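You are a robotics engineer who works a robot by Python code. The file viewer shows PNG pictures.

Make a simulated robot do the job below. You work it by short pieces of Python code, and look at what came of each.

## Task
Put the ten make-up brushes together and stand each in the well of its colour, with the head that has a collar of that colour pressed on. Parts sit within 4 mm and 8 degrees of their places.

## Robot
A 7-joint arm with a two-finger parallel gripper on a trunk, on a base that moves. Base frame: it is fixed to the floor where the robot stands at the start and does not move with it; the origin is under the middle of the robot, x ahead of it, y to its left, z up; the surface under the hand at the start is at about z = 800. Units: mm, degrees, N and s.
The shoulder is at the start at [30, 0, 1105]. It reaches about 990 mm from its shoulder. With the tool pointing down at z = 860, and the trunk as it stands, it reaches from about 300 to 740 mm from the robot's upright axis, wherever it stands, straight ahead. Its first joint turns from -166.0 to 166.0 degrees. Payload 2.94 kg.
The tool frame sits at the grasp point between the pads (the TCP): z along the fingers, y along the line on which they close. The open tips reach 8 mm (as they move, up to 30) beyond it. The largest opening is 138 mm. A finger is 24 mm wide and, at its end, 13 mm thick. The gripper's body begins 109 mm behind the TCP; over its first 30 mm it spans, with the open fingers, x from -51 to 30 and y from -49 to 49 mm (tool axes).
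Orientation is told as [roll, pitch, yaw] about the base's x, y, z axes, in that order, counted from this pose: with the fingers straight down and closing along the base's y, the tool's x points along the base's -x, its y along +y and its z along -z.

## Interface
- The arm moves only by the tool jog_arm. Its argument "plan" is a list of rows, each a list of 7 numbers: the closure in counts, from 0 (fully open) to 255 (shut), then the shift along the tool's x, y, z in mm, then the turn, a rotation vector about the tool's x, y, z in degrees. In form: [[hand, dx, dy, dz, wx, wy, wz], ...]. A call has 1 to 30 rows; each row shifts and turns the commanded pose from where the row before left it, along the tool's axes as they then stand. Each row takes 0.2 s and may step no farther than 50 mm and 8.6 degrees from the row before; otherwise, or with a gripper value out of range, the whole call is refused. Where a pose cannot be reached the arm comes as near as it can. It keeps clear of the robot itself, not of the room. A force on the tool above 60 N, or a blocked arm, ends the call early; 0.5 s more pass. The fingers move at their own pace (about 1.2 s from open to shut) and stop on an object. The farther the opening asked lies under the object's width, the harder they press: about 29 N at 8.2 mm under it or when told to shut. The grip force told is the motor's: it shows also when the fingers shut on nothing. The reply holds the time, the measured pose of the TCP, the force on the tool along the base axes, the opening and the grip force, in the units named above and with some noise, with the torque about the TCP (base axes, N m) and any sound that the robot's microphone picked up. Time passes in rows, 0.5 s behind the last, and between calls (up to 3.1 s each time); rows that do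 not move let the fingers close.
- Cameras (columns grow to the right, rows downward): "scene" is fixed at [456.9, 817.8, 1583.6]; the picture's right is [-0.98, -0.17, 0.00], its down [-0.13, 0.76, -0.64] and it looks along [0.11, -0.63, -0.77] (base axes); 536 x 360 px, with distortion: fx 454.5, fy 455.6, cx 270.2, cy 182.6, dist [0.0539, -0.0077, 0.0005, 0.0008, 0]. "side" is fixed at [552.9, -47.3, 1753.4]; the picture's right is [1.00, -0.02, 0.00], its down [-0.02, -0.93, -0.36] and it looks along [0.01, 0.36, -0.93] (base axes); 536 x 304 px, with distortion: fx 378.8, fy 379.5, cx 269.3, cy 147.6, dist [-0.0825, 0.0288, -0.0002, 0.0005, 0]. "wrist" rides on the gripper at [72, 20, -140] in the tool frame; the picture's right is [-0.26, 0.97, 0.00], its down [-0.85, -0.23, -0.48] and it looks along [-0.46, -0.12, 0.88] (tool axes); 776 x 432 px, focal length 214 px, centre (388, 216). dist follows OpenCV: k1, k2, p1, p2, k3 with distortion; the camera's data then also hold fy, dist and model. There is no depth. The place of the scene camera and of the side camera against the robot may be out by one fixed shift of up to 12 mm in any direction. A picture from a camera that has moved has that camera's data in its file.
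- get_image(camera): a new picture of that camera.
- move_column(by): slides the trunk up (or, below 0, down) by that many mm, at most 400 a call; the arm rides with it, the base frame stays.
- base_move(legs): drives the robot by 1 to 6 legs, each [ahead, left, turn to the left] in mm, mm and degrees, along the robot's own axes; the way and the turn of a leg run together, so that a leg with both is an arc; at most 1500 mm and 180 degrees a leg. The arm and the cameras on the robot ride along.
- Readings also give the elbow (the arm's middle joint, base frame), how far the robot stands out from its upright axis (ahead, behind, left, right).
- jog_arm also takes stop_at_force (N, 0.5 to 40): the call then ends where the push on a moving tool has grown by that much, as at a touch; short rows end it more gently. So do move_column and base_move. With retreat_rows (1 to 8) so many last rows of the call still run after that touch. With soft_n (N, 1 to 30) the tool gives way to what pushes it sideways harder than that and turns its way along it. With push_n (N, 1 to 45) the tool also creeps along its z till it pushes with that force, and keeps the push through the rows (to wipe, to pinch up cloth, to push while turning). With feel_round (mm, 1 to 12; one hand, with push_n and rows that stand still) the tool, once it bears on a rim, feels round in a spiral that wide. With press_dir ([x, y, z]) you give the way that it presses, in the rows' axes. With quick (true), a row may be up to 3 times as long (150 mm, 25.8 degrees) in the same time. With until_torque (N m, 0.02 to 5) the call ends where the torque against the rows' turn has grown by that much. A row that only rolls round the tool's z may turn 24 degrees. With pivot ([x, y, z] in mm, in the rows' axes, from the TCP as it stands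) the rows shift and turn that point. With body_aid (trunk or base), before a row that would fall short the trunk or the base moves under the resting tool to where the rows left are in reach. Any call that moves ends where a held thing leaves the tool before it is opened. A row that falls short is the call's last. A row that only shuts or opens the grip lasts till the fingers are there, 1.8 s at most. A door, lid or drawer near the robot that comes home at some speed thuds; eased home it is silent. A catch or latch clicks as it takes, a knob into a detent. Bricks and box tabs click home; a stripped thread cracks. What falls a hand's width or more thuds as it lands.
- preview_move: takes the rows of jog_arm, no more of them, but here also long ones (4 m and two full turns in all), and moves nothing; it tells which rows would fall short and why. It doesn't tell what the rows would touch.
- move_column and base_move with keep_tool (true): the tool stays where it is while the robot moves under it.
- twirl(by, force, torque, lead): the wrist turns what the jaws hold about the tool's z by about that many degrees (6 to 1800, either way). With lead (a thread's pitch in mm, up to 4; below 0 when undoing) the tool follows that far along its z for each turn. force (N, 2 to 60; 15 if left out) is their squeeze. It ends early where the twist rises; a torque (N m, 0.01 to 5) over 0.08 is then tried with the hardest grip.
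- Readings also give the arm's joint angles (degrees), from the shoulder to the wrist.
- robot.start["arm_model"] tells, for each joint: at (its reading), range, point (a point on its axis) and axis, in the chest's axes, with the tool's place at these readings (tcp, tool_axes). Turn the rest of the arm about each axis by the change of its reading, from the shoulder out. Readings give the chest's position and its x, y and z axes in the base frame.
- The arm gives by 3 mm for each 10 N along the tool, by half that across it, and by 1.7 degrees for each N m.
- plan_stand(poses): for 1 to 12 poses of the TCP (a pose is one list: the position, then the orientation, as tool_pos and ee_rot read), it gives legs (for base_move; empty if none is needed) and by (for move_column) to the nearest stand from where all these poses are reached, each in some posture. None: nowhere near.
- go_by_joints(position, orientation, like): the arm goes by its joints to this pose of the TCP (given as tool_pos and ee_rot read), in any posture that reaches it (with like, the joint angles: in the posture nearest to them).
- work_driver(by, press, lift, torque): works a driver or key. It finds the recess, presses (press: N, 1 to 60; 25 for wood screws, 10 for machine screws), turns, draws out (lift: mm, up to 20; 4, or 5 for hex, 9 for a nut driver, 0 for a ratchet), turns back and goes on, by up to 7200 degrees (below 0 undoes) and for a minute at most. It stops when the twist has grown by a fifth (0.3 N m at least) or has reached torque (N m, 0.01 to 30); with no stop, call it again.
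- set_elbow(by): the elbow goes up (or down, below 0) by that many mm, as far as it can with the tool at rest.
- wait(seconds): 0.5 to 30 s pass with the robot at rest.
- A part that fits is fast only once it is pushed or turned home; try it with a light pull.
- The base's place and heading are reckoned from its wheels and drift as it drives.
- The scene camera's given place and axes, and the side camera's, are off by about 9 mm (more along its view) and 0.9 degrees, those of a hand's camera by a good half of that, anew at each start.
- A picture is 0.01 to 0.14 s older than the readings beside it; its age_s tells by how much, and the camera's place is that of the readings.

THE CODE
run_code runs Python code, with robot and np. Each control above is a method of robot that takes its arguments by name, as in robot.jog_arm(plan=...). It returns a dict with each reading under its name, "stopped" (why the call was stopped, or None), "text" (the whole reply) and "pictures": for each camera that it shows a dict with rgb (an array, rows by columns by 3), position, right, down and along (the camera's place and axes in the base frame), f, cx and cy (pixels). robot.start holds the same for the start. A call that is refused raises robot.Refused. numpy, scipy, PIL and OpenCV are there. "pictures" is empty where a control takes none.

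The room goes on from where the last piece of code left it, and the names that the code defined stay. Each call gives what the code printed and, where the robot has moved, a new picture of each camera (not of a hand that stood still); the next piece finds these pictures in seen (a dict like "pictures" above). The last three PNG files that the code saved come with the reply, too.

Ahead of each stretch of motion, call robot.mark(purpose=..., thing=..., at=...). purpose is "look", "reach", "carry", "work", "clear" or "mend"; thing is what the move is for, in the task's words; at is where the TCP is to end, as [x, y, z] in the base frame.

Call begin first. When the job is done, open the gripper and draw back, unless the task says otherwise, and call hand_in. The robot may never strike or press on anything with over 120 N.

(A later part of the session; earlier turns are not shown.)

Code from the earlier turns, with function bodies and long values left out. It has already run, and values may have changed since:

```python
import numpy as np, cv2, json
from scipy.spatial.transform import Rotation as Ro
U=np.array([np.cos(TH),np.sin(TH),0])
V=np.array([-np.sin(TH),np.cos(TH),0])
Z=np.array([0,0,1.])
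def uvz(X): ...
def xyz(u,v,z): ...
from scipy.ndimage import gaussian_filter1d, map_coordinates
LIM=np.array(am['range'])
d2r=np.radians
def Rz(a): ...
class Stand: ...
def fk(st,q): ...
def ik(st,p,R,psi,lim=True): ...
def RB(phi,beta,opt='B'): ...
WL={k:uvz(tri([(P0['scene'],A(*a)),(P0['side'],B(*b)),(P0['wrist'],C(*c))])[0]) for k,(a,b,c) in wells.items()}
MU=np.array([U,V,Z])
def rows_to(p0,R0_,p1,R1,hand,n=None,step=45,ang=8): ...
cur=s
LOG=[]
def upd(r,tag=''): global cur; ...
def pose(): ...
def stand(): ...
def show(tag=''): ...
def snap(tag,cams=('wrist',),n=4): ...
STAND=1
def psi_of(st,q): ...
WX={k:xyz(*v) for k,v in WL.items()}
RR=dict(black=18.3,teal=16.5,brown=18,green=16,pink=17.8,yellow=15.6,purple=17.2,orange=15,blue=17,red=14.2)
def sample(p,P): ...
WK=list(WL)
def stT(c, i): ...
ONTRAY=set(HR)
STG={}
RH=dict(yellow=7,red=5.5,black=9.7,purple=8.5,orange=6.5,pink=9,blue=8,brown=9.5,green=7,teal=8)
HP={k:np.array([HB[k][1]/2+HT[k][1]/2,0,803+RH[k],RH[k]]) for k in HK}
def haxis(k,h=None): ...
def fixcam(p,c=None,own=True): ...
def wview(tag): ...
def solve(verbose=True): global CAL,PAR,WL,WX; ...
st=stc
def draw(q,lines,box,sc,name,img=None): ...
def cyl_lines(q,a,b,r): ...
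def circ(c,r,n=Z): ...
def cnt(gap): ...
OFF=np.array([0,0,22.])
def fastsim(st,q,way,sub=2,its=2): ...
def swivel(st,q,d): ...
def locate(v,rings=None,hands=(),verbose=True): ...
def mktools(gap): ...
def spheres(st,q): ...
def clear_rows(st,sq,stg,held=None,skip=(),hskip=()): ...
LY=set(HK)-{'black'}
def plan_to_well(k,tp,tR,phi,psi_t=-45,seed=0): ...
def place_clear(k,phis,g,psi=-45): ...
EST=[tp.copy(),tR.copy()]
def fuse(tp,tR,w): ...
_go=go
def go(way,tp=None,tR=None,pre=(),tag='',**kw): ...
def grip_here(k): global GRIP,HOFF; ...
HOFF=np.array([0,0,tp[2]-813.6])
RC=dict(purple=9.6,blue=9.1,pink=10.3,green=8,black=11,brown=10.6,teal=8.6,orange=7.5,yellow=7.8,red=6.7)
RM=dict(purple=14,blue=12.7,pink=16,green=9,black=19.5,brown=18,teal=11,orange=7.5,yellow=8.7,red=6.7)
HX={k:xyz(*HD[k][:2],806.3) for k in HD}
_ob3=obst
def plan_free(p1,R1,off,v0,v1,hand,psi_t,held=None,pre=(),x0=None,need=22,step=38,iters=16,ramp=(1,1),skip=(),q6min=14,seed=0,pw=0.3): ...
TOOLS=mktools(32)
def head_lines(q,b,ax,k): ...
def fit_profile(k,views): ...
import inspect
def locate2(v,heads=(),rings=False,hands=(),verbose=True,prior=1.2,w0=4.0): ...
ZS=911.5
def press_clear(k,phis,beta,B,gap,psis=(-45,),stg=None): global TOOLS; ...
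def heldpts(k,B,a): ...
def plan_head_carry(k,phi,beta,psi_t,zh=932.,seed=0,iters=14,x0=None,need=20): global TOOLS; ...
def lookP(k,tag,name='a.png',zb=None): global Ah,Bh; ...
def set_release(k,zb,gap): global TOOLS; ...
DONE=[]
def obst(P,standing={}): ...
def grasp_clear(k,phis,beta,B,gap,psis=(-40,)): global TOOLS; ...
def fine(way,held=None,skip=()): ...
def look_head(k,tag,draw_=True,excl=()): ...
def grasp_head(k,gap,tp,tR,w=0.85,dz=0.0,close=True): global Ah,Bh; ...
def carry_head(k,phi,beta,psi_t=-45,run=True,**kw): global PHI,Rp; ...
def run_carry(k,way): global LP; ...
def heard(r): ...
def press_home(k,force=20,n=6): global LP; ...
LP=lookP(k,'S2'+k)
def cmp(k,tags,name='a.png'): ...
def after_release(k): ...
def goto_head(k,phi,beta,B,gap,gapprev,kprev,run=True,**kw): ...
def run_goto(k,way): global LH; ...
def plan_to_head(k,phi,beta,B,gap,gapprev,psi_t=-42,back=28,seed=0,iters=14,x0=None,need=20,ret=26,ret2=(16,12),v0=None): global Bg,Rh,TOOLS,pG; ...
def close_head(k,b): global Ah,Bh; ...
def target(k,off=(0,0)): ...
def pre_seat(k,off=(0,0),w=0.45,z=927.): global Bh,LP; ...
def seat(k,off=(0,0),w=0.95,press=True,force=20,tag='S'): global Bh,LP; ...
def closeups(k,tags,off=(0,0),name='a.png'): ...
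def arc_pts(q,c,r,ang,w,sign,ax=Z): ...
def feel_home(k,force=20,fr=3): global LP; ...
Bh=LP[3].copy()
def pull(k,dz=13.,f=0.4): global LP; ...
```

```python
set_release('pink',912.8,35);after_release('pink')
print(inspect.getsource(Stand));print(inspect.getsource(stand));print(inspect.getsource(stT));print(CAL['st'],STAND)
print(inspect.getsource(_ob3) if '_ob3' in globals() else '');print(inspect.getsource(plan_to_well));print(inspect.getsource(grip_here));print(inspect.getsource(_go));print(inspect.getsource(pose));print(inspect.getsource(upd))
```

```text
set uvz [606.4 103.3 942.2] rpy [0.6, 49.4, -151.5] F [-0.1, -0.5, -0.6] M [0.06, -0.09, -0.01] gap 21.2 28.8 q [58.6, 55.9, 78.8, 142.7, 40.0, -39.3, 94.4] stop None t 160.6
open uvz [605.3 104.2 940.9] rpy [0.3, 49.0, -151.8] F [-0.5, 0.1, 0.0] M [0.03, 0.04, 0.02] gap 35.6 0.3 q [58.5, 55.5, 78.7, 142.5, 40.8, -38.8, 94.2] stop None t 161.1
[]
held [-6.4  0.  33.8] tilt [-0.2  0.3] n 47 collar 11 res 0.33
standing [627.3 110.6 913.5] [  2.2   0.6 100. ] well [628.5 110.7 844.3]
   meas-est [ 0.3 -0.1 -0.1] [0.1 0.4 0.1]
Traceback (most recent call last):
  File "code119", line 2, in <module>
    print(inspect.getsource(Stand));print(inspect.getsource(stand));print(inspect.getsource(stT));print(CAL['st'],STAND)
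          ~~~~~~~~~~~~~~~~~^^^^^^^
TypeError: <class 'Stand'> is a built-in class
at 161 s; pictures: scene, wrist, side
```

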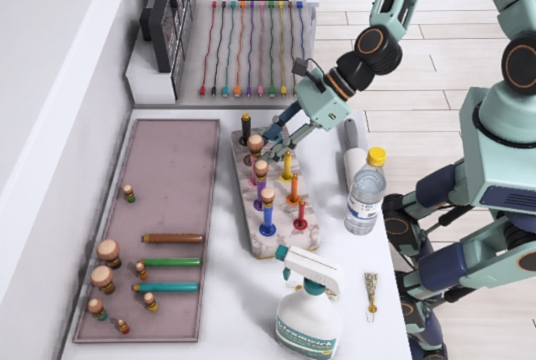

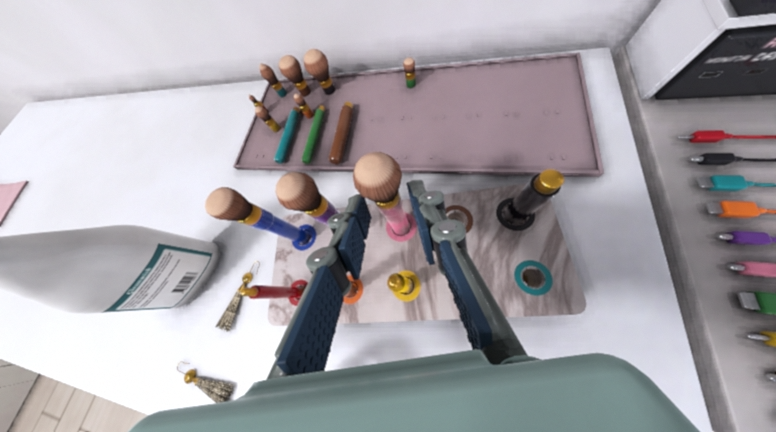

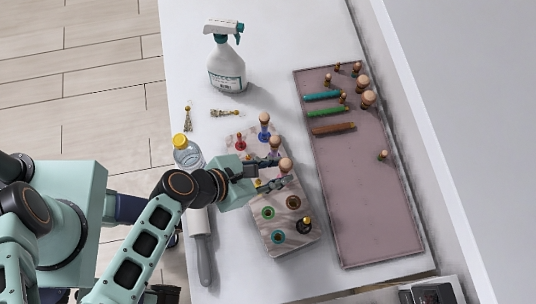

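```python
print(CAL['st'],STAND,st.__dict__.keys(),HOFF,OFF,HP,uvz(st.sh))
```

```text
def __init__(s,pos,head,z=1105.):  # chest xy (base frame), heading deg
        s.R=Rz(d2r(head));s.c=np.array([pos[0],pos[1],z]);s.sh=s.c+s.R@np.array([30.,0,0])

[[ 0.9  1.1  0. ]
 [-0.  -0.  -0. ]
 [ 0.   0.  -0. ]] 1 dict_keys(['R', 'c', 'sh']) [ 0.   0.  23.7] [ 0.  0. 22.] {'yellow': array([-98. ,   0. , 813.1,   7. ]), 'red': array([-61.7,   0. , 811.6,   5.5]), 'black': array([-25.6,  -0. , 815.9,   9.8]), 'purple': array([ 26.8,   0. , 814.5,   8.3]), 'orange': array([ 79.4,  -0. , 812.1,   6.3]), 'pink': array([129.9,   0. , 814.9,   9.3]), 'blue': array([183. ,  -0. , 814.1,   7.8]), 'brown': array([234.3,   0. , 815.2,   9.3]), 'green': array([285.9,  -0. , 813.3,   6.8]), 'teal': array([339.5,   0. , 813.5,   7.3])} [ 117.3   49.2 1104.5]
at 161 s; pictures: none, as the robot has not moved
```

```python
def evalpose(s_,p,R,stg,skip=(),psis=(-35,-50)):
    best=None
    for psi in psis:
        for q in ik(s_,p,R,psi,True):
            if q[5]>0: continue
            P,r_,nm=spheres(s_,q);o=obst(P@MU.T,stg);c=min((float((d-r_).min()),kk,nm[np.argmin(d-r_)]) for kk,d in o.items() if kk not in skip and kk not in('tray','table'))
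            if best is None or c[0]>best[0][0]: best=(c,q,psi)
    return best
B45=np.array([-7.3,0,37.2])
def survey(s_,verbose=True):
    global TOOLS
    sv=(set(ONTRAY),list(DONE));stg=dict(STG);out=[]
    def scan(lbl,f,phis,skip,gap):
        global TOOLS
        TOOLS=mktools(gap);res=[]
        for phi in phis:
            b=evalpose(s_,*f(phi),stg,skip)
            if b and 45<b[1][3]<146 and -108<b[1][5]<-12: res.append((round(b[0][0]),phi,b[0][1]+'/'+b[0][2],int(b[1][3]),int(b[1][5]),b[2]))
        res.sort(key=lambda a:-min(a[0],24)+0.05*abs(a[1]));print(' ',lbl,res[:2])
    def handle(k,ug):
        scan('grasp '+k,lambda phi:(xyz(ug,HP[k][0],838),RB(phi,0)),[0],(),2*RH[k]+14)
        scan('place '+k,lambda phi:(WX[k]+Z*(ug-735-38)-RB(phi,90)@np.array([0,0,23.]),RB(phi,90)),range(-30,75,8),(),2*RH[k]+14);stg[k]=(WL[k][:2],RH[k]+.7,924)
    def head(k):
        scan('head '+k,lambda phi:(HX[k]-RB(phi,45)@B45,RB(phi,45)),range(-24,50,6),('h_'+k,),2*RC[k]+11);ONTRAY.discard(k)
        scan('press '+k,lambda phi:(np.r_[WX[k][:2],ZS]-RB(phi,45)@B45,RB(phi,45)),range(-40,80,8),('s_'+k,),2*RC[k]+12);DONE.append(k)
    handle('brown',815);head('red');head('yellow');handle('green',805);handle('teal',805)
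    for kk in('orange','black','brown','teal','green'): head(kk)
    ONTRAY.clear();ONTRAY.update(sv[0]);DONE[:]=sv[1]
for vv in(220,260,300):
    print(vv);survey(Stand(xyz(90,vv,0)[:2],0.1))
```

```text
220
  grasp brown []
  place brown [(12, 18, 'roller/tool', 120, -62, -35), (9, 34, 'holder/tool', 105, -61, -35)]
  head red [(11, 42, 'h_yellow/tool', 81, -13, -50), (7, 48, 'h_yellow/tool', 77, -16, -50)]
  press red [(32, -40, 's_blue/tool', 142, -89, -50), (18, 56, 's_orange/tool', 132, -24, -35)]
  head yellow [(27, 12, 'spray/wrist', 101, -38, -50), (34, 18, 'h_orange/tool', 101, -23, -35)]
  press yellow [(29, 8, 's_orange/tool', 145, -21, -50), (29, 16, 's_orange/tool', 141, -12, -50)]
  grasp green []
  place green [(15, 50, 'holder/tool', 93, -72, -35), (15, 58, 'holder/tool', 84, -79, -35)]
  grasp teal []
  place teal [(15, 34, 'roller/tool', 98, -56, -50), (15, 42, 'holder/tool', 89, -71, -35)]
  head orange [(39, 0, 'h_black/tool', 97, -34, -35), (32, -6, 'spray/wrist', 95, -39, -35)]
  press orange [(12, 40, 's_yellow/tool', 135, -15, -50), (8, 48, 's_yellow/tool', 130, -24, -35)]
  head black [(18, 42, 'h_brown/tool', 67, -23, -50), (16, 36, 'h_brown/tool', 72, -17, -50)]
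  press black [(22, 8, 's_brown/tool', 120, -13, -50), (21, 0, 's_brown/tool', 124, -19, -50)]
  head brown [(22, 48, 'h_teal/tool', 63, -27, -50), (20, 42, 'h_teal/tool', 69, -20, -50)]
  press brown [(15, 8, 's_pink/tool', 129, -17, -50), (12, 16, 's_black/tool', 125, -12, -50)]
  head teal [(36, 0, 'spray/fore', 77, -42, -50), (24, -6, 'spray/fore', 75, -47, -50)]
  press teal [(26, 0, 's_green/tool', 132, -16, -50), (24, -8, 's_green/tool', 135, -24, -50)]
  head green [(28, -6, 's_pink/wrist', 83, -31, -50), (31, -12, 's_purple/wrist', 83, -37, -50)]
  press green [(23, 8, 's_yellow/tool', 137, -14, -50), (18, 0, 's_yellow/tool', 140, -22, -50)]
260
  grasp brown []
  place brown [(16, 26, 'holder/tool', 107, -48, -50), (9, 34, 'holder/tool', 99, -62, -35)]
  head red [(11, 42, 'h_yellow/tool', 82, -13, -50), (7, 48, 'h_yellow/tool', 78, -17, -50)]
  press red [(32, -40, 's_blue/tool', 145, -86, -50), (18, 56, 's_orange/tool', 128, -30, -35)]
  head yellow [(28, 12, 'spray/wrist', 103, -35, -50), (34, 18, 'h_orange/tool', 102, -20, -35)]
  press yellow [(26, 0, 'bottle/tool', 144, -25, -50), (29, 8, 's_orange/tool', 141, -16, -50)]
  grasp green []
  place green [(15, 50, 'holder/tool', 85, -76, -35), (15, 58, 'holder/tool', 76, -84, -35)]
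  grasp teal []
  place teal [(15, 34, 'roller/tool', 90, -60, -50), (15, 42, 'holder/tool', 81, -75, -35)]
  head orange [(39, 0, 'h_black/tool', 98, -31, -35), (32, -6, 'spray/wrist', 97, -37, -35)]
  press orange [(15, 32, 's_yellow/tool', 136, -13, -50), (12, 40, 's_yellow/tool', 131, -20, -50)]
  head black [(18, 42, 'h_brown/tool', 65, -26, -50), (16, 36, 'h_brown/tool', 71, -19, -50)]
  press black [(22, 8, 's_brown/tool', 115, -14, -50), (22, 16, 's_brown/tool', 110, -17, -35)]
  head brown [(20, 42, 'h_teal/tool', 68, -22, -50), (17, 36, 'h_teal/tool', 73, -17, -50)]
  press brown [(15, 8, 's_pink/tool', 124, -14, -50), (12, 16, 's_black/tool', 120, -13, -50)]
  head teal [(35, 0, 'spray/fore', 80, -40, -50), (39, 6, 'wall/tool', 81, -26, -35)]
  press teal [(26, 0, 's_green/tool', 126, -13, -50), (24, -8, 's_green/tool', 130, -20, -50)]
  head green [(29, -6, 's_pink/wrist', 82, -28, -50), (32, -12, 's_purple/wrist', 82, -34, -50)]
  press green [(20, 16, 's_teal/tool', 127, -13, -50), (18, 0, 's_yellow/tool', 136, -17, -50)]
300
  grasp brown []
  place brown [(16, 26, 'roller/wrist', 101, -60, -35), (9, 34, 'holder/tool', 92, -65, -35)]
  head red [(11, 42, 'h_yellow/tool', 82, -14, -50), (7, 48, 'h_yellow/tool', 77, -20, -50)]
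  press red [(18, 56, 's_orange/tool', 124, -35, -35), (9, 48, 'bottle/tool', 129, -27, -35)]
  head yellow [(27, 12, 'spray/wrist', 104, -32, -50), (34, 18, 'h_orange/tool', 103, -18, -35)]
  press yellow [(26, 0, 'bottle/tool', 140, -19, -50), (29, 8, 's_orange/tool', 136, -12, -50)]
  grasp green []
  place green [(15, 50, 'holder/tool', 77, -81, -35), (15, 58, 'holder/tool', 65, -90, -35)]
  grasp teal []
  place teal [(15, 34, 'roller/tool', 82, -65, -50), (15, 42, 'holder/tool', 71, -80, -35)]
  head orange [(39, 0, 'h_black/tool', 99, -28, -35), (31, -6, 'spray/wrist', 98, -34, -35)]
  press orange [(15, 32, 's_yellow/tool', 131, -18, -50), (12, 40, 's_yellow/tool', 125, -27, -35)]
  head black [(16, 36, 'h_brown/tool', 68, -22, -50), (14, 30, 'h_brown/tool', 73, -17, -50)]
  press black [(22, 8, 's_brown/tool', 109, -16, -50), (22, 16, 's_brown/tool', 103, -23, -50)]
  head brown [(20, 42, 'h_teal/tool', 66, -25, -50), (17, 36, 'h_teal/tool', 71, -19, -50)]
  press brown [(15, 8, 's_pink/tool', 119, -13, -50), (12, 16, 's_black/tool', 114, -16, -50)]
  head teal [(32, 0, 'spray/fore', 82, -38, -50), (39, 6, 'wall/tool', 83, -32, -50)]
  press teal [(24, -8, 's_green/tool', 125, -16, -50), (27, 8, 's_green/tool', 116, -15, -35)]
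  head green [(31, -6, 's_pink/wrist', 79, -25, -50), (32, -12, 's_purple/wrist', 80, -31, -50)]
  press green [(20, 16, 's_teal/tool', 121, -17, -50), (18, 0, 's_yellow/tool', 131, -14, -50)]
at 161 s; pictures: none, as the robot has not moved
```

```python
pv=robot.preview_move(plan=[[cnt(35),0,0,0,0,0,0]]);print(pv)
for t,l in LOG:
    if t in('down','ins') or t.startswith('H') or t in('hover','near','seat','press','pull','set','open','in','close'): print(t,l['joint angles'],l['chest position'],uvz(np.array(l['tool_pos'])))
print(LIM)
```

```text
{'stopped': None, 'text': 'every row is in reach', 'every row is in reach': '', 'pictures': {}}
down [9.6, 81.1, 58.7, 32.1, 121.4, -82.2, 7.8] [77.4, 69.5, 1103.2] [813.7 -24.7 839. ]
H1 [70.2, 71.8, 46.2, 116.9, 75.2, 47.4, 9.5] [77.1, 69.3, 1105.0] [635.4 -26.  940.1]
ins [68.0, 79.0, 42.1, 112.1, 72.6, 49.0, 5.7] [77.2, 69.2, 1104.9] [635.7 -25.3 886.5]
open [68.1, 79.0, 42.0, 112.3, 72.6, 49.0, 5.6] [77.0, 69.2, 1104.9] [633.1 -23.8 885.4]
down [-10.6, 79.3, 44.7, 28.6, 136.0, -80.3, 20.8] [77.0, 69.2, 1104.9] [808.9 181.1 840.3]
H2 [41.7, 70.9, 41.5, 135.4, 113.7, 57.3, -30.2] [77.0, 69.2, 1105.3] [586.4 215.7 933.2]
ins [40.7, 75.7, 38.2, 132.3, 110.8, 58.8, -31.1] [77.1, 69.2, 1105.3] [586.8 210.3 902.7]
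open [40.7, 75.8, 38.2, 132.3, 110.6, 59.0, -31.4] [77.0, 69.2, 1105.3] [587.  211.5 902.6]
down [23.4, 66.5, 45.8, 63.7, 134.4, -67.1, 11.5] [76.8, 69.2, 1105.0] [742.2 -75.4 838.8]
open [22.3, 66.2, 45.9, 64.5, 134.2, -66.7, 12.9] [77.0, 69.2, 1105.0] [744.3 -61.8 837.4]
open [9.0, 79.7, 46.1, 28.0, 134.2, -80.6, 1.2] [77.0, 69.2, 1105.0] [814.7 -59.5 841.5]
down [9.0, 80.0, 46.1, 28.0, 134.1, -80.3, 1.2] [77.0, 69.2, 1105.0] [814.7 -60.7 836.4]
H3 [52.3, 70.1, 43.4, 129.9, 73.6, 47.9, 0.9] [76.8, 69.2, 1105.4] [532.4 197.  939. ]
ins [51.5, 72.5, 41.6, 128.5, 72.7, 48.0, -0.4] [77.1, 69.1, 1105.3] [529.9 197.5 920.5]
ins [50.1, 76.4, 38.8, 125.1, 70.1, 49.1, -1.4] [77.1, 69.2, 1105.3] [529.3 196.6 892.4]
open [50.1, 76.3, 38.8, 125.2, 70.1, 49.1, -1.4] [77.0, 69.2, 1105.3] [529.2 196.5 892.4]
down [2.7, 79.2, 46.1, 30.5, 133.9, -79.3, 8.9] [78.1, 68.8, 1106.2] [821.3  27.5 837.6]
Hpurple [49.7, 70.3, 42.9, 136.7, 114.7, 57.0, -30.6] [78.1, 68.4, 1107.3] [601.3 158.2 944.9]
ins [48.4, 76.9, 38.3, 132.1, 109.8, 57.6, -31.8] [77.7, 69.3, 1104.5] [599.2 156.2 896.2]
open [48.3, 77.0, 38.3, 132.1, 109.8, 57.6, -31.8] [77.6, 69.2, 1104.5] [599.2 156.2 896.1]
down [-1.5, 78.6, 44.4, 31.5, 135.7, -78.6, 13.6] [78.4, 68.9, 1107.4] [819.4  80.5 836.4]
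Horange [59.9, 69.3, 43.4, 127.6, 66.5, 49.6, 7.9] [78.5, 69.8, 1105.3] [540.5 138.5 942.2]
ins [58.0, 75.6, 39.2, 123.5, 64.2, 49.9, 4.8] [78.6, 69.5, 1105.3] [540.2 135.8 894.2]
open [58.0, 75.5, 39.3, 123.6, 64.2, 49.8, 4.7] [78.6, 69.7, 1105.3] [540.1 136.1 894.2]
down [-6.6, 78.8, 42.9, 29.4, 136.9, -79.5, 16.9] [78.6, 69.7, 1105.7] [818.1 127.9 840.2]
Hpink [55.6, 68.3, 41.4, 136.8, 113.6, 58.2, -28.7] [78.6, 69.7, 1105.3] [607.6  98.3 943.5]
ins [53.1, 75.7, 36.3, 131.4, 109.3, 59.7, -30.2] [78.6, 69.7, 1105.3] [609.2  97.3 892. ]
open [53.1, 76.0, 36.2, 131.2, 109.0, 60.0, -30.5] [78.6, 69.7, 1105.3] [609.2  97.3 892.1]
down [5.3, 67.6, 7.2, 45.2, -7.3, 67.3, -10.6] [77.6, 69.7, 1107.7] [784.5 -98.7 838.7]
Hyellow [56.9, 61.1, 31.8, 129.9, 80.2, 61.8, -1.4] [75.6, 68.2, 1105.1] [552.8  77.4 941.7]
ins [55.5, 68.6, 28.4, 125.8, 77.9, 61.8, -5.0] [75.7, 68.1, 1105.1] [548.1  76.6 895. ]
open [55.5, 68.6, 28.4, 125.9, 77.9, 61.8, -5.0] [75.7, 68.1, 1105.1] [548.1  76.5 895. ]
in [23.7, 65.2, 41.4, 83.3, 67.2, -18.7, 78.6] [78.3, 68.5, 1106.5] [877.  -26.1 838.1]
close [24.1, 65.5, 41.9, 83.6, 65.4, -19.0, 79.9] [78.4, 68.5, 1106.5] [876.9 -25.9 838.1]
hover [47.0, 45.9, 81.0, 138.2, 57.0, -26.2, 83.6] [78.6, 68.1, 1105.0] [583.7 217.5 965. ]
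seat [44.6, 49.1, 78.8, 138.0, 53.4, -29.2, 84.8] [78.6, 68.2, 1104.9] [586.6 221.9 951. ]
press [44.2, 51.5, 78.0, 138.4, 49.8, -31.0, 85.6] [76.0, 67.3, 1105.4] [587.3 221.7 944.1]
pull [44.7, 49.3, 78.4, 138.3, 52.5, -29.2, 84.8] [76.9, 69.2, 1105.1] [585.5 218.5 946.9]
set [44.3, 49.7, 78.1, 138.3, 52.1, -29.6, 85.0] [77.1, 69.2, 1105.2] [584.8 218.8 945.7]
open [44.3, 49.7, 78.1, 138.3, 52.1, -29.6, 85.0] [77.0, 69.1, 1105.2] [584.6 218.7 945.8]
in [28.0, 68.7, 48.3, 81.9, 65.1, -29.1, 81.0] [77.0, 69.0, 1105.3] [878.3 -72.3 840.8]
close [28.0, 68.7, 48.2, 81.9, 65.1, -29.1, 81.1] [77.0, 69.1, 1105.3] [878.2 -72.2 840.9]
hover [50.6, 44.1, 81.8, 141.0, 54.8, -35.2, 96.2] [77.0, 69.1, 1105.3] [592.4 160.6 963.8]
seat [48.8, 45.3, 80.3, 140.3, 53.7, -36.0, 96.5] [76.9, 69.1, 1105.2] [597.9 163.3 958.3]
seat [48.3, 46.5, 79.4, 140.5, 51.8, -36.5, 97.0] [76.9, 69.1, 1105.3] [597.5 164.7 951.6]
press [47.2, 48.2, 78.4, 140.9, 49.1, -38.8, 98.3] [76.5, 68.2, 1105.4] [596.3 164.8 947.1]
pull [48.0, 46.6, 79.2, 140.7, 51.4, -37.0, 97.5] [77.6, 68.2, 1104.8] [596.4 164.3 950.6]
set [47.7, 47.7, 78.5, 140.8, 49.8, -37.9, 97.9] [77.2, 68.3, 1104.9] [597.  164.7 947.2]
open [47.7, 47.6, 78.6, 140.9, 49.8, -37.9, 98.0] [77.5, 68.3, 1104.8] [597.  164.6 947.3]
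in [20.7, 70.5, 52.5, 84.4, 62.9, -29.6, 77.0] [77.4, 68.3, 1105.0] [876.8  78.3 837. ]
close [20.8, 70.5, 52.5, 84.4, 62.9, -29.6, 77.1] [77.5, 68.3, 1105.0] [876.8  78.3 837. ]
hover [58.9, 44.8, 81.4, 139.2, 56.7, -30.0, 88.6] [77.6, 67.5, 1104.5] [607.4 105.4 964.7]
near [58.4, 46.3, 80.4, 139.5, 54.9, -31.1, 89.2] [77.5, 67.5, 1104.5] [607.  103.5 957. ]
seat [57.8, 47.3, 79.7, 139.2, 53.6, -31.6, 89.5] [77.4, 67.5, 1104.5] [610.4 103.1 954.5]
pull [59.1, 54.4, 79.8, 142.6, 41.8, -38.5, 94.2] [77.6, 67.6, 1104.5] [605.7 104.8 947.9]
set [58.6, 55.9, 78.8, 142.7, 40.0, -39.3, 94.4] [77.4, 67.5, 1104.6] [606.4 103.3 942.2]
open [58.5, 55.5, 78.7, 142.5, 40.8, -38.8, 94.2] [77.5, 67.5, 1104.5] [605.3 104.2 940.9]
[[-164.  164.]
 [ -84.  118.]
 [-147.  147.]
 [   2.  147.]
 [-164.  164.]
 [-115.  115.]
 [-172.  172.]]
at 161 s; pictures: scene, wrist, side
```

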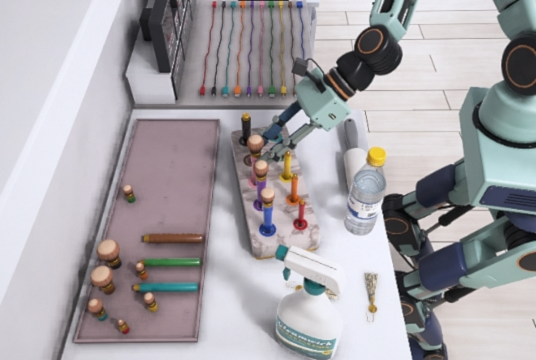

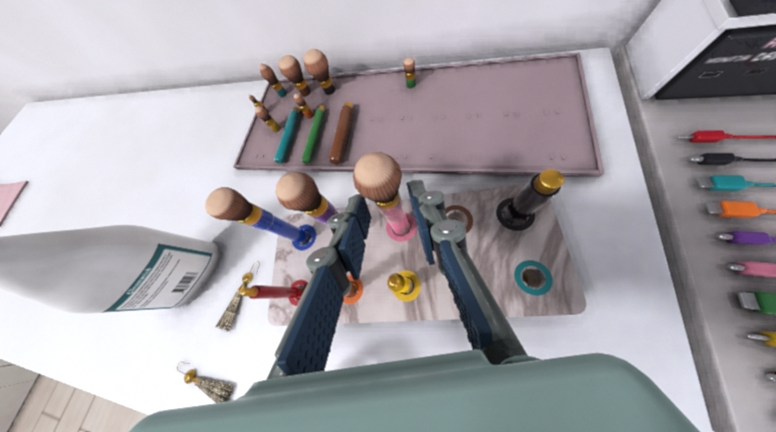

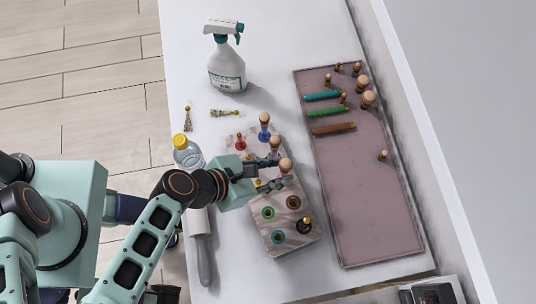

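```python
def Bof(beta,low=2.0,hup=27.):
    b=d2r(beta);s_=(hup-low-24*np.sin(b))/np.cos(b);return np.array([12,0,29.5-s_])-hup*np.array([np.sin(b),0,-np.cos(b)])
for b in(15,25,35,45): print(b,Bof(b))
def evalpose(s_,p,R,stg,skip=(),psis=(-35,-50),neg=True):
    best=None
    for psi in psis:
        for q in ik(s_,p,R,psi,True):
            if neg and q[5]>0: continue
            P,r_,nm=spheres(s_,q);o=obst(P@MU.T,stg);c=min((float((d-r_).min()),kk,nm[np.argmin(d-r_)]) for kk,d in o.items() if kk not in skip and kk not in('tray','table'))
            if best is None or c[0]>best[0][0]: best=(c,q,psi)
    return best
def survey(s_,order,betas=(25,35,45)):
    global TOOLS
    sv=(set(ONTRAY),list(DONE));stg=dict(STG)
    def scan(lbl,f,phis,skip,gap,neg=True):
        global TOOLS
        TOOLS=mktools(gap);res=[]
        for phi in phis:
            b=evalpose(s_,*f(phi),stg,skip,neg=neg)
            if b and 15<b[1][3]<144.5 and 12<abs(b[1][5])<108: res.append((round(b[0][0]),phi,b[0][1]+'/'+b[0][2],int(b[1][3]),int(b[1][5]),b[2]))
        res.sort(key=lambda a:-min(a[0],24)+0.05*abs(a[1]));print(' ',lbl,res[:2])
    for k,ug in order:
        if ug:
            scan('grasp '+k,lambda phi:(xyz(ug,HP[k][0],838),RB(phi,0)),[0],(),2*RH[k]+14)
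            scan('place '+k,lambda phi:(WX[k]+Z*(ug-735-34)-RB(phi,90)@np.array([0,0,23.]),RB(phi,90)),range(-30,75,6),(),2*RH[k]+14,False);stg[k]=(WL[k][:2],RH[k]+.7,924)
        else:
            for be in (betas if RM[k]-RC[k]<1.5 else(35,45)):
                B=Bof(be);scan(f'head {k} {be}',lambda phi:(HX[k]-RB(phi,be)@B,RB(phi,be)),range(-24,50,6),('h_'+k,),2*RC[k]+11)
                scan(f'   press',lambda phi:(np.r_[WX[k][:2],ZS]-RB(phi,be)@B,RB(phi,be)),range(-40,80,8),('s_'+k,),2*RC[k]+12)
            ONTRAY.discard(k);DONE.append(k)
    ONTRAY.clear();ONTRAY.update(sv[0]);DONE[:]=sv[1]
survey(Stand(xyz(90,255,0)[:2],0.1),[('brown',812),('yellow',0),('red',0),('orange',0),('green',812),('teal',812),('black',0),('brown',0),('teal',0),('green',0)])
```

```text
15 [ 5.   0.  36.1]
25 [ 0.6  0.  37.6]
35 [-3.5  0.  37.9]
45 [-7.1  0.  37.2]
  grasp brown [(39, 0, 'wall/tool', 38, -77, -50)]
  place brown [(15, 24, 'roller/tool', 110, 59, -35), (13, 18, 'roller/tool', 115, 60, -35)]
  head yellow 25 [(30, 0, 'h_red/tool', 83, -48, -50), (28, -6, 'h_red/tool', 82, -51, -50)]
     press [(28, 0, 's_orange/tool', 130, -40, -50), (26, -8, 's_orange/tool', 131, -43, -50)]
  head yellow 35 [(29, 12, 'spray/wrist', 95, -25, -35), (34, 18, 'h_orange/tool', 94, -21, -35)]
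     press [(28, 0, 's_orange/tool', 138, -30, -50), (26, -8, 's_orange/tool', 140, -37, -50)]
  head yellow 45 [(27, 12, 'spray/wrist', 103, -35, -50), (34, 18, 'h_orange/tool', 102, -21, -35)]
     press [(29, 8, 's_orange/tool', 141, -16, -50), (29, 24, 's_orange/tool', 132, -12, -35)]
  head red 25 [(29, 0, 'h_teal/tool', 69, -50, -50), (32, -6, 'h_teal/tool', 67, -53, -50)]
     press [(29, -32, 'bottle/tool', 137, -51, -35), (33, -40, 's_blue/tool', 134, -69, -50)]
  head red 35 [(26, 6, 'h_teal/tool', 82, -41, -50), (23, 12, 'h_teal/tool', 82, -37, -50)]
     press [(30, -32, 'bottle/tool', 143, -57, -35), (32, -40, 's_blue/tool', 140, -76, -50)]
  head red 45 [(21, 18, 'h_teal/tool', 91, -19, -35), (19, 24, 'h_teal/tool', 90, -13, -35)]
     press [(18, 56, 's_orange/tool', 129, -29, -35), (17, 64, 's_orange/tool', 123, -37, -35)]
  head orange 25 [(41, 0, 'h_black/tool', 78, -46, -50), (39, -6, 'h_brown/tool', 78, -48, -50)]
     press [(22, 8, 's_red/tool', 135, -39, -50), (20, 16, 's_yellow/tool', 133, -37, -50)]
  head orange 35 [(40, 0, 'h_black/tool', 90, -40, -50), (38, -6, 'h_brown/tool', 89, -44, -50)]
     press [(16, 32, 's_yellow/tool', 133, -24, -50), (12, 40, 's_yellow/tool', 129, -28, -50)]
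  head orange 45 [(40, 0, 'h_black/tool', 98, -32, -35), (32, -6, 'spray/wrist', 97, -37, -35)]
     press [(15, 32, 's_yellow/tool', 136, -12, -50), (12, 40, 's_yellow/tool', 131, -20, -50)]
  grasp green [(39, 0, 'wall/tool', 38, -78, -50)]
  place green [(25, 48, 'roller/tool', 90, -74, -35), (26, 54, 'holder/tool', 83, 79, -35)]
  grasp teal [(39, 0, 'wall/tool', 34, -79, -50)]
  place teal [(26, 42, 'holder/tool', 83, 75, -35), (26, 48, 'holder/tool', 75, 81, -35)]
  head black 35 [(21, 48, 'h_brown/tool', 51, -43, -50), (18, 42, 'h_brown/tool', 57, -38, -50)]
     press [(22, 8, 's_brown/tool', 109, -19, -35), (22, 16, 's_brown/tool', 105, -30, -50)]
  head black 45 [(18, 42, 'h_brown/tool', 66, -26, -50), (16, 36, 'h_brown/tool', 71, -19, -50)]
     press [(22, 8, 's_brown/tool', 115, -14, -50), (22, 16, 's_brown/tool', 110, -16, -35)]
  head brown 35 [(23, 48, 'h_teal/tool', 54, -40, -50), (20, 42, 'h_teal/tool', 59, -35, -50)]
     press [(12, 8, 's_pink/tool', 119, -26, -50), (10, 16, 's_black/tool', 115, -26, -50)]
  head brown 45 [(20, 42, 'h_teal/tool', 68, -22, -50), (18, 36, 'h_teal/tool', 73, -17, -50)]
     press [(15, 8, 's_pink/tool', 125, -14, -50), (13, 16, 's_black/tool', 120, -13, -50)]
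  head teal 35 [(42, 0, 'wall/tool', 69, -42, -50), (39, -6, 'wall/tool', 68, -46, -50)]
     press [(26, 0, 's_green/tool', 121, -15, -35), (24, -8, 's_green/tool', 124, -28, -50)]
  head teal 45 [(35, 0, 'spray/fore', 80, -40, -50), (39, 6, 'wall/tool', 81, -26, -35)]
     press [(26, 0, 's_green/tool', 127, -13, -50), (24, -8, 's_green/tool', 131, -20, -50)]
  head green 25 [(40, 0, 'wall/tool', 56, -46, -50), (40, -6, 'wall/tool', 57, -47, -50)]
     press [(19, 8, 's_yellow/tool', 120, -27, -35), (17, 0, 's_yellow/tool', 123, -27, -35)]
  head green 35 [(42, 0, 'wall/tool', 71, -32, -50), (39, -6, 'wall/tool', 72, -35, -50)]
     press [(21, 8, 's_yellow/tool', 127, -13, -35), (19, 16, 's_teal/tool', 123, -25, -50)]
  head green 45 [(29, -6, 's_pink/wrist', 82, -29, -50), (31, -12, 's_purple/wrist', 82, -34, -50)]
     press [(20, 16, 's_teal/tool', 128, -12, -50), (18, 0, 's_yellow/tool', 136, -18, -50)]
at 161 s; pictures: none, as the robot has not moved
```

```python
def plan_leave(p1,R1,gap,gapprev,psi_t=-42,ret=26,ret2=(16,12),v1=None,x0=None,seed=0,need=20,iters=14,off=None):
    global TOOLS
    TOOLS=mktools(max(gap,gapprev));zt=EST[1][:,2]
    pre=[(EST[0]-zt*ret,EST[1].copy(),cnt(gapprev)),(EST[0]-zt*(ret+ret2[0])+Z*ret2[1],EST[1].copy(),cnt(gapprev))]
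    way,info=plan_free(p1,R1,np.array([0,0,25.]),Z*12,Z*10 if v1 is None else v1,cnt(gap),psi_t,pre=pre,x0=x0 or [0,-15,20,0,0,25,0,0,0,0,0],need=need,ramp=(1,1),seed=seed,iters=iters)
    print([uvz(p+R@[0,0,29]).round().tolist() for p,R,h in way]);fine(way);return way,info
print(uvz(np.array(cur['chest position'])),cur['robot x, y, heading'])
way,info=plan_leave(xyz(811,32.3,885),RB(0,0),32,35,psi_t=-45,ret=24,ret2=(12,16),v1=Z*8-U*6)
```

```text
[  88.    53.  1104.5] [80.2, 66.9, 0.1]
cost 51.3 [ 10.7 -15.5  66.1 -14.1  -9.7  65.6  -9.2 -16.3  -7.7  -0.   -0. ]
0 [589.5  98.7 956.1] w [ 393.   36. 1134.] [ 63.  53.  83. 145.  43. -37.  94.] psi -52 dq 4.0 6 s_pink/tool  err 0.0
3 [ 627.7   76.9 1022.5] w [ 430.   71. 1209.] [ 61.  31.  87. 136.  69. -33.  88.] psi -33 dq 10.0 15 s_pink/tool  err 0.0
6 [704.3  50.1 998.6] w [ 562.   94. 1227.] [ 36.  41.  70. 110.  98. -50.  62.] psi -39 dq 9.0 53 s_pink/tool  err 0.0
9 [765.4  38.4 940.6] w [ 712.   57. 1207.] [ 24.  61.  66.  76. 115. -70.  35.] psi -54 dq 13.0 36 cab/fore  err 0.0
11 [811.   32.3 885. ] w [ 811.   32. 1157.] [  8.  77.  64.  36. 119. -85.  15.] psi -61 dq 22.0 40 wall/tool  err 0.0
12 [(11, -62, -85, 118, 44), (12, -60, -85, 120, 43), (13, -59, -85, 121, 41)] [ 6.  9.  8. 15. 34. 44. 53. 58. 33. 36. 48. 40.] 
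[[610.0, 105.0, 937.0], [602.0, 103.0, 961.0], [617.0, 94.0, 990.0], [649.0, 77.0, 1003.0], [680.0, 63.0, 1006.0], [702.0, 52.0, 993.0], [719.0, 45.0, 974.0], [737.0, 42.0, 956.0], [754.0, 39.0, 935.0], [771.0, 36.0, 912.0], [790.0, 34.0, 885.0], [811.0, 32.0, 856.0]]
[(3.2, 's_pink', 3.6, 'tool', 'smooth'), (20.4, 's_purple', 0.0, 'tool', 'smooth'), (25.1, 's_yellow', 0.6, 'tool', 'raw')]
at 161 s; pictures: none, as the robot has not moved
```

```python
def smoothq(q0,sq):
    Q=np.vstack([q0,q0,sq,sq[-1]]);return np.vstack([0.14*Q[:-2]+0.72*Q[1:-1]+0.14*Q[2:],0.5*(Q[1:-2]+Q[2:-1])]),np.r_[np.arange(len(sq)+1),np.arange(len(sq))+0.5]
def mkcost(st,q0,stg,psi_t,held=None,need=25,ramp0=2,ramp1=2,skip=(),pw=0.4):
    qa,qb=swivel(st,q0,-2),swivel(st,q0,2)
    def cost(way):
        if len(way)>28: return 1e4+len(way)
        c=0
        for i,q1 in enumerate((q0,qa,qb)):
            sq=fastsim(st,q1,way,1,3);dq=np.abs(np.diff(np.vstack([q1,sq]),axis=0))[:,[0,2,4,6]].max()
            c+=(max(dq,11)+pw*abs(psi_of(st,sq[-1])-psi_t)+2*max(0,np.abs(sq[:,4]).max()-156)+2*max(0,np.abs(sq[:,5]).max()-108)+2*max(0,sq[:,3].max()-144)+2*max(0,np.abs(sq[:,6]).max()-160)+5*np.linalg.norm(fk(st,sq[-1])[0]-way[-1][0]))/3
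            if i==0:
                n=len(sq);Q,t=smoothq(q0,sq);m=(t>0.4)&(t<n-0.1);Q=Q[m];t=t[m]
                d,dh=clear_rows(st,Q,stg,held,skip);nd=need*np.minimum(1,np.minimum((t+0.3)/(ramp0+1),(n-t+0.3)/(ramp1+1)))
                c+=3*np.maximum(0,nd-d).max()+(3*np.maximum(0,nd-dh).max() if dh is not None else 0)
        P=np.array([w_[0] for w_ in way]);return c+1.2*len(way)+0.06*np.linalg.norm(np.diff(P,axis=0),axis=1).sum()+0.12*np.linalg.norm(np.diff(P,2,axis=0),axis=1).sum()
    return cost
def plan_leave(p1,R1,gap,gapprev,psi_t=-42,ret=26,ret2=(16,12),v0=None,v1=None,x0=None,seed=0,need=20,iters=14,ramp=(1,1)):
    global TOOLS
    TOOLS=mktools(max(gap,gapprev));zt=EST[1][:,2]
    pre=[(EST[0]-zt*ret,EST[1].copy(),cnt(gapprev)),(EST[0]-zt*(ret+ret2[0])+Z*ret2[1],EST[1].copy(),cnt(gapprev))]
    way,info=plan_free(p1,R1,np.array([0,0,25.]),Z*12 if v0 is None else v0,Z*10 if v1 is None else v1,cnt(gap),psi_t,pre=pre,x0=x0 or [0,-15,20,0,0,25,0,0,0,0,0],need=need,ramp=ramp,seed=seed,iters=iters)
    print([uvz(p+R@[0,0,29]).round().tolist() for p,R,h in way]);fine(way);return way,info
import time;t0=time.time()
way,info=plan_leave(xyz(811,32.3,885),RB(0,0),32,35,psi_t=-45,ret=22,ret2=(10,20),v0=Z*22-V*6,v1=Z*8-U*6,x0=[0,-25,40,0,-10,40,0,0,0,0,0],need=18);print(time.time()-t0)
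```

```text
cost 55.5 [-11.8 -33.3  65.3 -21.5 -26.1  51.7  -3.4 -13.2 -18.6   0.   -0. ]
0 [590.9  99.1 954.8] w [ 394.   37. 1132.] [ 63.  53.  82. 145.  43. -37.  94.] psi -52 dq 4.0 6 s_pink/tool  err 0.0
3 [ 599.6   68.7 1024.2] w [ 401.   49. 1209.] [ 72.  33.  95. 141.  67. -30.  92.] psi -35 dq 8.0 20 s_pink/tool  err 0.0
6 [ 662.5   39.7 1022.4] w [ 499.   81. 1236.] [ 48.  32.  77. 122.  94. -43.  80.] psi -34 dq 11.0 49 s_pink/tool  err 0.0
9 [738.8  26.4 956. ] w [ 658.   46. 1215.] [ 32.  55.  69.  90. 111. -62.  49.] psi -52 dq 12.0 39 cab/wrist  err 0.0
12 [811.   32.3 885. ] w [ 811.   32. 1157.] [  8.  78.  65.  36. 118. -86.  15.] psi -62 dq 22.0 40 wall/tool  err 0.0
13 [(12, -63, -86, 117, 44), (12, -61, -85, 119, 43), (13, -60, -85, 120, 41)] [ 6.  7. 19. 20. 27. 39. 49. 52. 53. 39. 40. 50. 40.] 
[[612.0, 106.0, 936.0], [605.0, 103.0, 962.0], [608.0, 89.0, 994.0], [621.0, 71.0, 1005.0], [636.0, 55.0, 1011.0], [655.0, 43.0, 1014.0], [680.0, 35.0, 1000.0], [704.0, 29.0, 973.0], [727.0, 25.0, 949.0], [747.0, 24.0, 928.0], [767.0, 27.0, 908.0], [789.0, 31.0, 884.0], [811.0, 32.0, 856.0]]
[(3.8, 's_pink', 2.6, 'tool', 'smooth'), (20.4, 's_purple', 0.0, 'tool', 'smooth'), (25.0, 's_yellow', 0.8, 'tool', 'raw')]
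15.77467942237854
at 161 s; pictures: none, as the robot has not moved
```

```python
def widen(way,gapw,n=5): return [(p,R,cnt(gapw) if i<n else h) for i,(p,R,h) in enumerate(way)]
def ease(way): return way[:-1]+rows_to(*way[-2][:2],*way[-1][:2],way[-1][2],n=2)
way2=ease(widen(way,44));TOOLS=mktools(44);f=fine(way2)
if f[0][0]>6.5:
    robot.mark(purpose='reach',thing='brown brush handle',at=[float(a) for a in xyz(812,234.3,838)])
    r=go(way2,tag='pre2');o=snap('pre2',('wrist','scene','side'));tp,tR=locate2(o['wrist'],['green'],False,['brown','green']);print(uvz(tp))
    print(cur['stands out'],cur['elbow'])
```

```text
[(7.0, 's_pink', 2.6, 'tool', 'smooth'), (15.9, 's_purple', 0.0, 'tool', 'smooth'), (26.6, 's_yellow', 0.8, 'tool', 'raw')]
pre2 uvz [810.1  31.  883. ] rpy [-0.2, -0.1, -170.0] F [-0.1, 0.2, 0.3] M [-0.01, 0.0, -0.01] gap 31.6 0.1 q [8.1, 77.3, 63.5, 37.1, 119.0, -85.0, 14.8] stop None t 164.5
view shift [-1.8  2.  -3.9] [0.05, 0.03, 0.01] {'green': (55, 0.26)}
[810.5  32.2 879.6]
[814.0, 283.0, 283.0, 283.0] [463.4, 50.2, 1170.1]
at 165 s; pictures: scene, wrist, side
```

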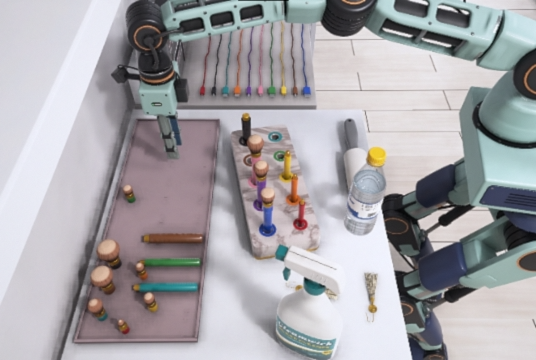

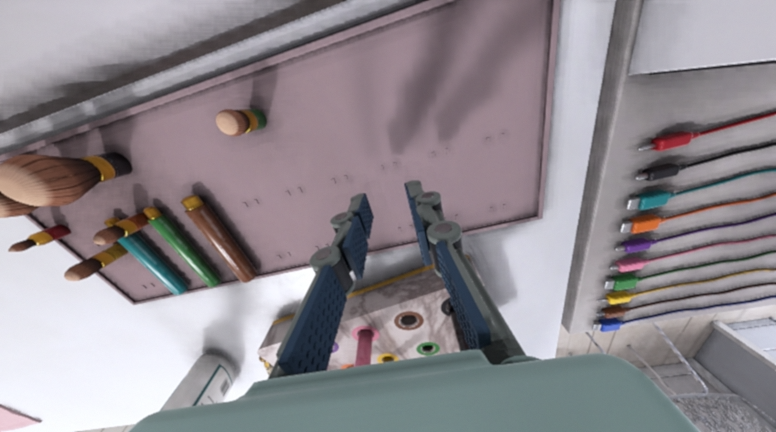

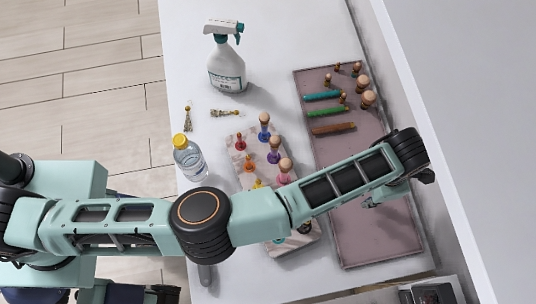

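```python
d=V*202+U*0.5;dl=Rz(d2r(-0.1))@d
c_before=np.array(cur['chest position'])
r=upd(robot.base_move(legs=[[float(dl[0]),float(dl[1]),0.0]]),'base2');show('base2');print(r['text'])
STAND=2;CAL['st'][2]=0;st=stand();print(uvz(st.c),uvz(np.array(cur['chest position'])-c_before))
o=snap('stand2',('wrist','scene','side'),6);v=o['wrist']
q=fixcam(v);L=[]
for h in ONTRAY: L+=head_lines(q,HX[h],Z,h) if (HX[h]-q['position'])@q['along']>30 else []
for h in LY:
    c,d_,r_=haxis(h);L+=cyl_lines(q,c-d_*55,c+d_*50,r_)
for w_ in WK: L.append(circ(WX[w_],RR[w_]))
draw(q,L,(100,0,600,400),3,'a.png')
```

```text
base2 uvz [812.  234.5 883.4] rpy [-0.3, 0.0, -170.1] F [0.5, 0.3, 0.4] M [0.0, -0.01, -0.01] gap 31.6 0.1 q [8.1, 77.3, 63.5, 37.2, 118.9, -84.9, 14.9] stop None t 166.9
time_s: 166.9
tool_pos: [759.0, 371.9, 883.4]
ee_rot: [-0.3, 0.0, -170.1]
wrist_force: [0.5, 0.3, 0.4]
moment: [0.0, -0.01, -0.01]
finger_gap: 31.6
grip_force: 0.1
joint angles: [8.1, 77.3, 63.5, 37.2, 118.9, -84.9, 14.9]
elbow: [424.5, 254.2, 1169.8]
trunk travel left (down, up): [-326.0, 128.0]
robot x, y, heading: [41.5, 270.6, 0.4]
stands out: [815.0, 283.0, 283.0, 283.0]
chest position: [42.9, 270.9, 1105.3]
chest axes: [[1.0, 0.0011, -0.0001], [-0.0011, 1.0, 0.0001], [0.0001, -0.0001, 1.0]]
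[  89.3  259.3 1105.3] [  1.1 206.2   0.7]
at 167 s; pictures: scene, wrist, side, a.png
```

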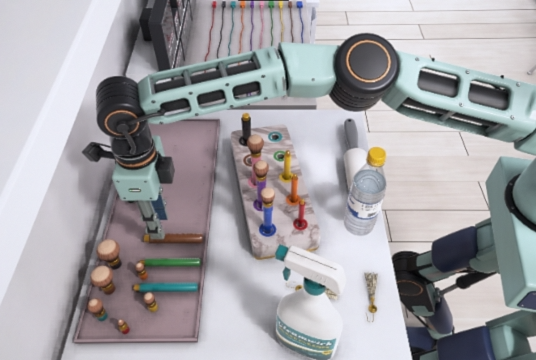

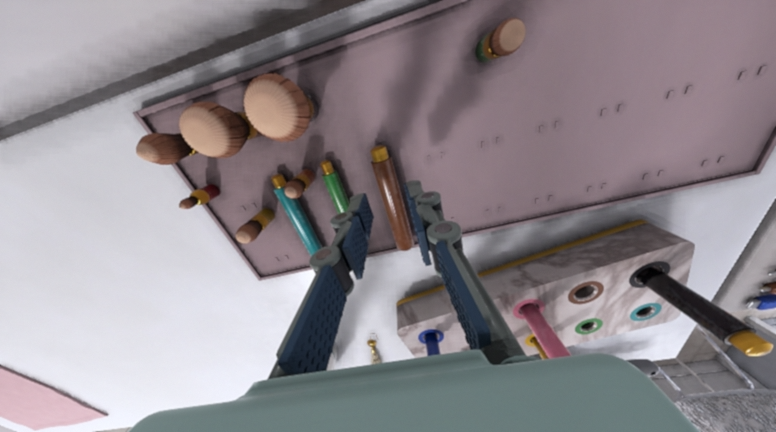

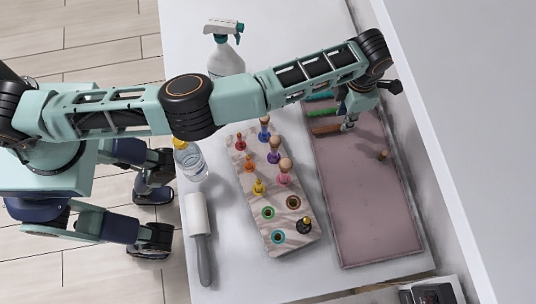

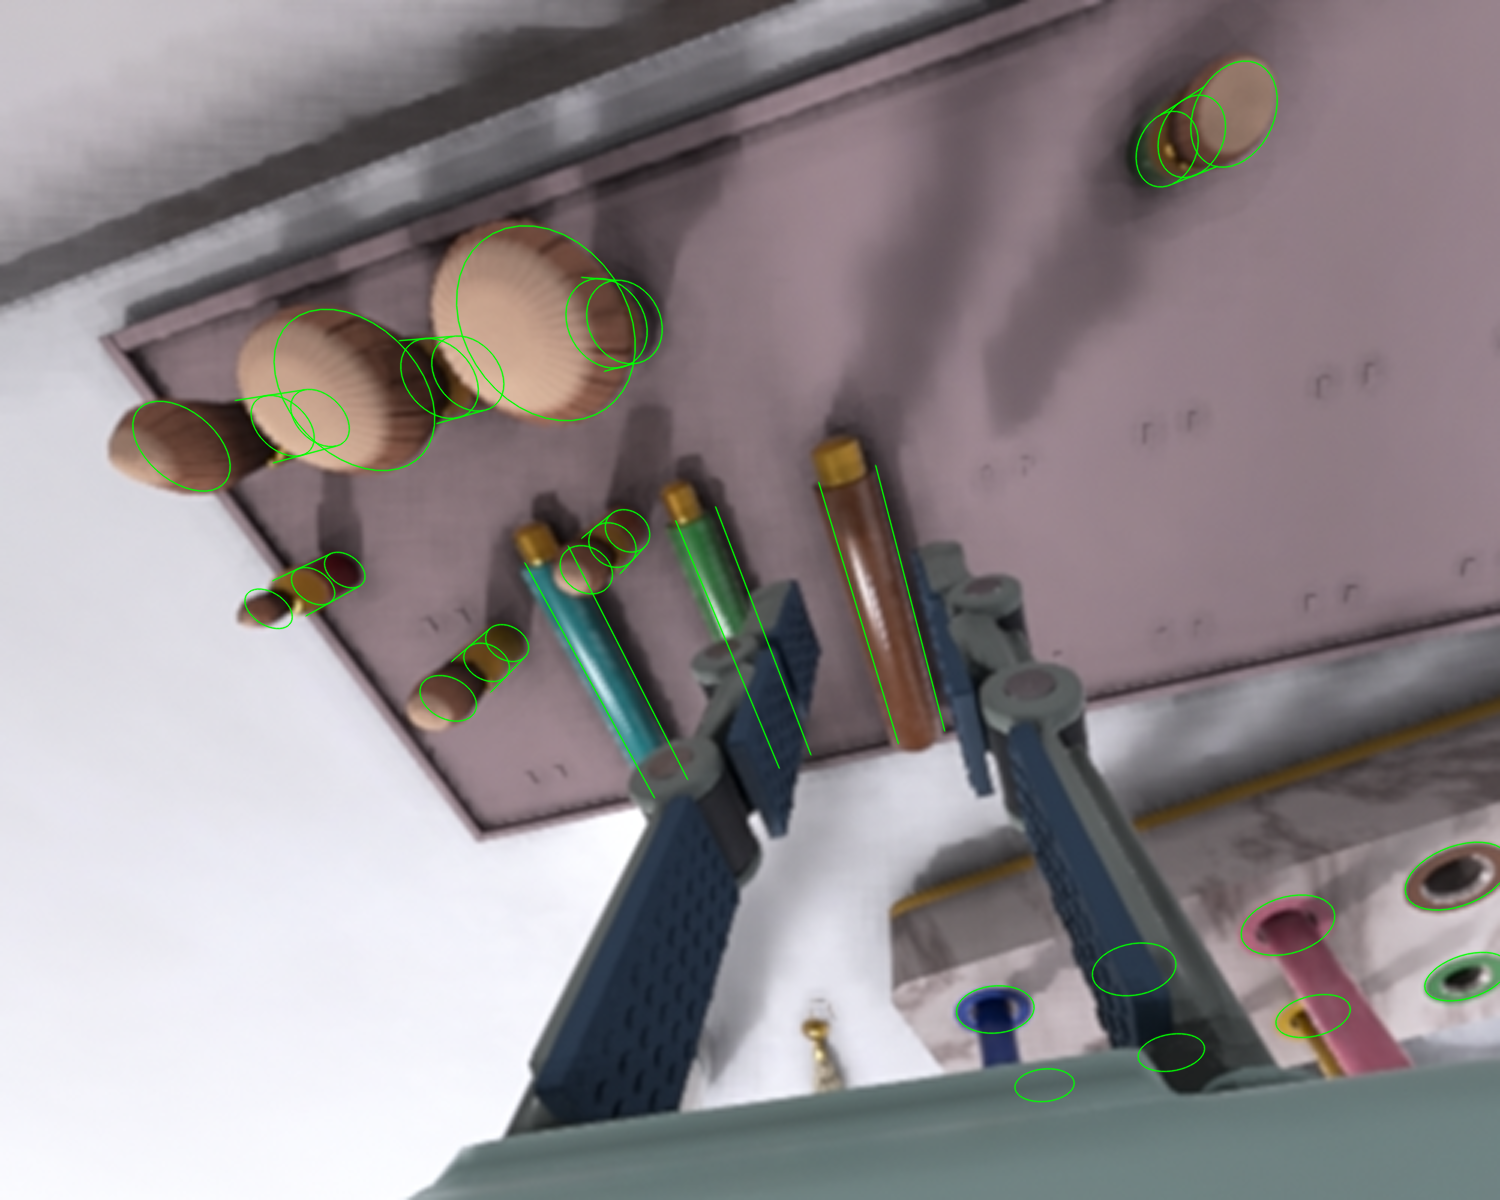

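```python
tp,tR=locate2(v,['green','orange','yellow','black','brown'],WK,['brown','green','teal'],prior=2.0);print(uvz(tp),Ro.from_matrix(RB(0,0).T@tR).as_rotvec(degrees=True),list(v['obs']),list(v['ho']))
tp2,tR2=locate(v,WK,['brown','green','teal']);print(uvz(tp2))
tp,tR=locate2(v,['green','orange','yellow','black','brown'],WK,['brown','green','teal'],prior=2.0)
q=fixcam(v);L=[]
for h in ONTRAY: L+=head_lines(q,HX[h],Z,h)
for h in LY:
    c,d_,r_=haxis(h);L+=cyl_lines(q,c-d_*55,c+d_*50,r_)+[circ(c+d_*50,r_,d_)]
for w_ in WK: L.append(circ(WX[w_],RR[w_]))
im=draw(q,L,(130,10,700,350),3,'a.png')
TOOLS=mktools(32);place_clear('brown',(14,18,22,26,30),77,-45)
```

```text
view shift [-0.9 -1.9 -1.1] [0.05, -0.09, -0.1] {'green': (42, 0.67), 'orange': (18, 0.63), 'yellow': (51, 0.45), 'black': (33, 0.41), 'brown': (25, 0.49)}
[812.2 233.8 882.4] [0.1 0.2 0.2] ['black', 'teal', 'brown', 'green', 'blue'] ['green', 'teal']
black 61 18.99 0.36 [-1.6 -1.1  0. ]
teal 72 16.41 0.17 [-2.  -1.1  0. ]
brown 72 18.35 0.15 [-1.3 -0.4  0. ]
green 72 15.94 0.15 [-1.9 -0.4  0. ]
blue 63 16.79 0.37 [-0.9  1.   0. ]
view shift [-0.7 -1.8 -2. ] [0.02, 0.06, -0.07] rings ['black', 'teal', 'brown', 'green', 'blue'] handles ['green', 'teal'] res 5.1
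[812.1 233.9 881.7]
view shift [-0.9 -1.9 -1.1] [0.05, -0.09, -0.1] {'green': (42, 0.67), 'orange': (18, 0.63), 'yellow': (51, 0.45), 'black': (33, 0.41), 'brown': (25, 0.49)}
14 15:22 s_yellow/tool | 20:22 s_yellow/tool | 25:18 roller/tool | 30:13 roller/tool | 38:6 roller/tool q4 118.0
18 15:21 s_pink/tool | 20:21 s_pink/tool | 25:20 roller/tool | 30:16 roller/tool | 38:9 roller/tool q4 115.0
22 15:20 s_black/tool | 20:20 s_black/tool | 25:20 s_black/tool | 30:17 roller/tool | 38:11 roller/tool q4 111.0
26 15:17 s_black/tool | 20:17 s_black/tool | 25:17 s_black/tool | 30:17 s_black/tool | 38:14 roller/wrist q4 107.0
30 15:14 s_black/tool | 20:14 s_black/tool | 25:14 s_black/tool | 30:14 s_black/tool | 38:10 roller/wrist q4 103.0
at 167 s; pictures: a.png
```

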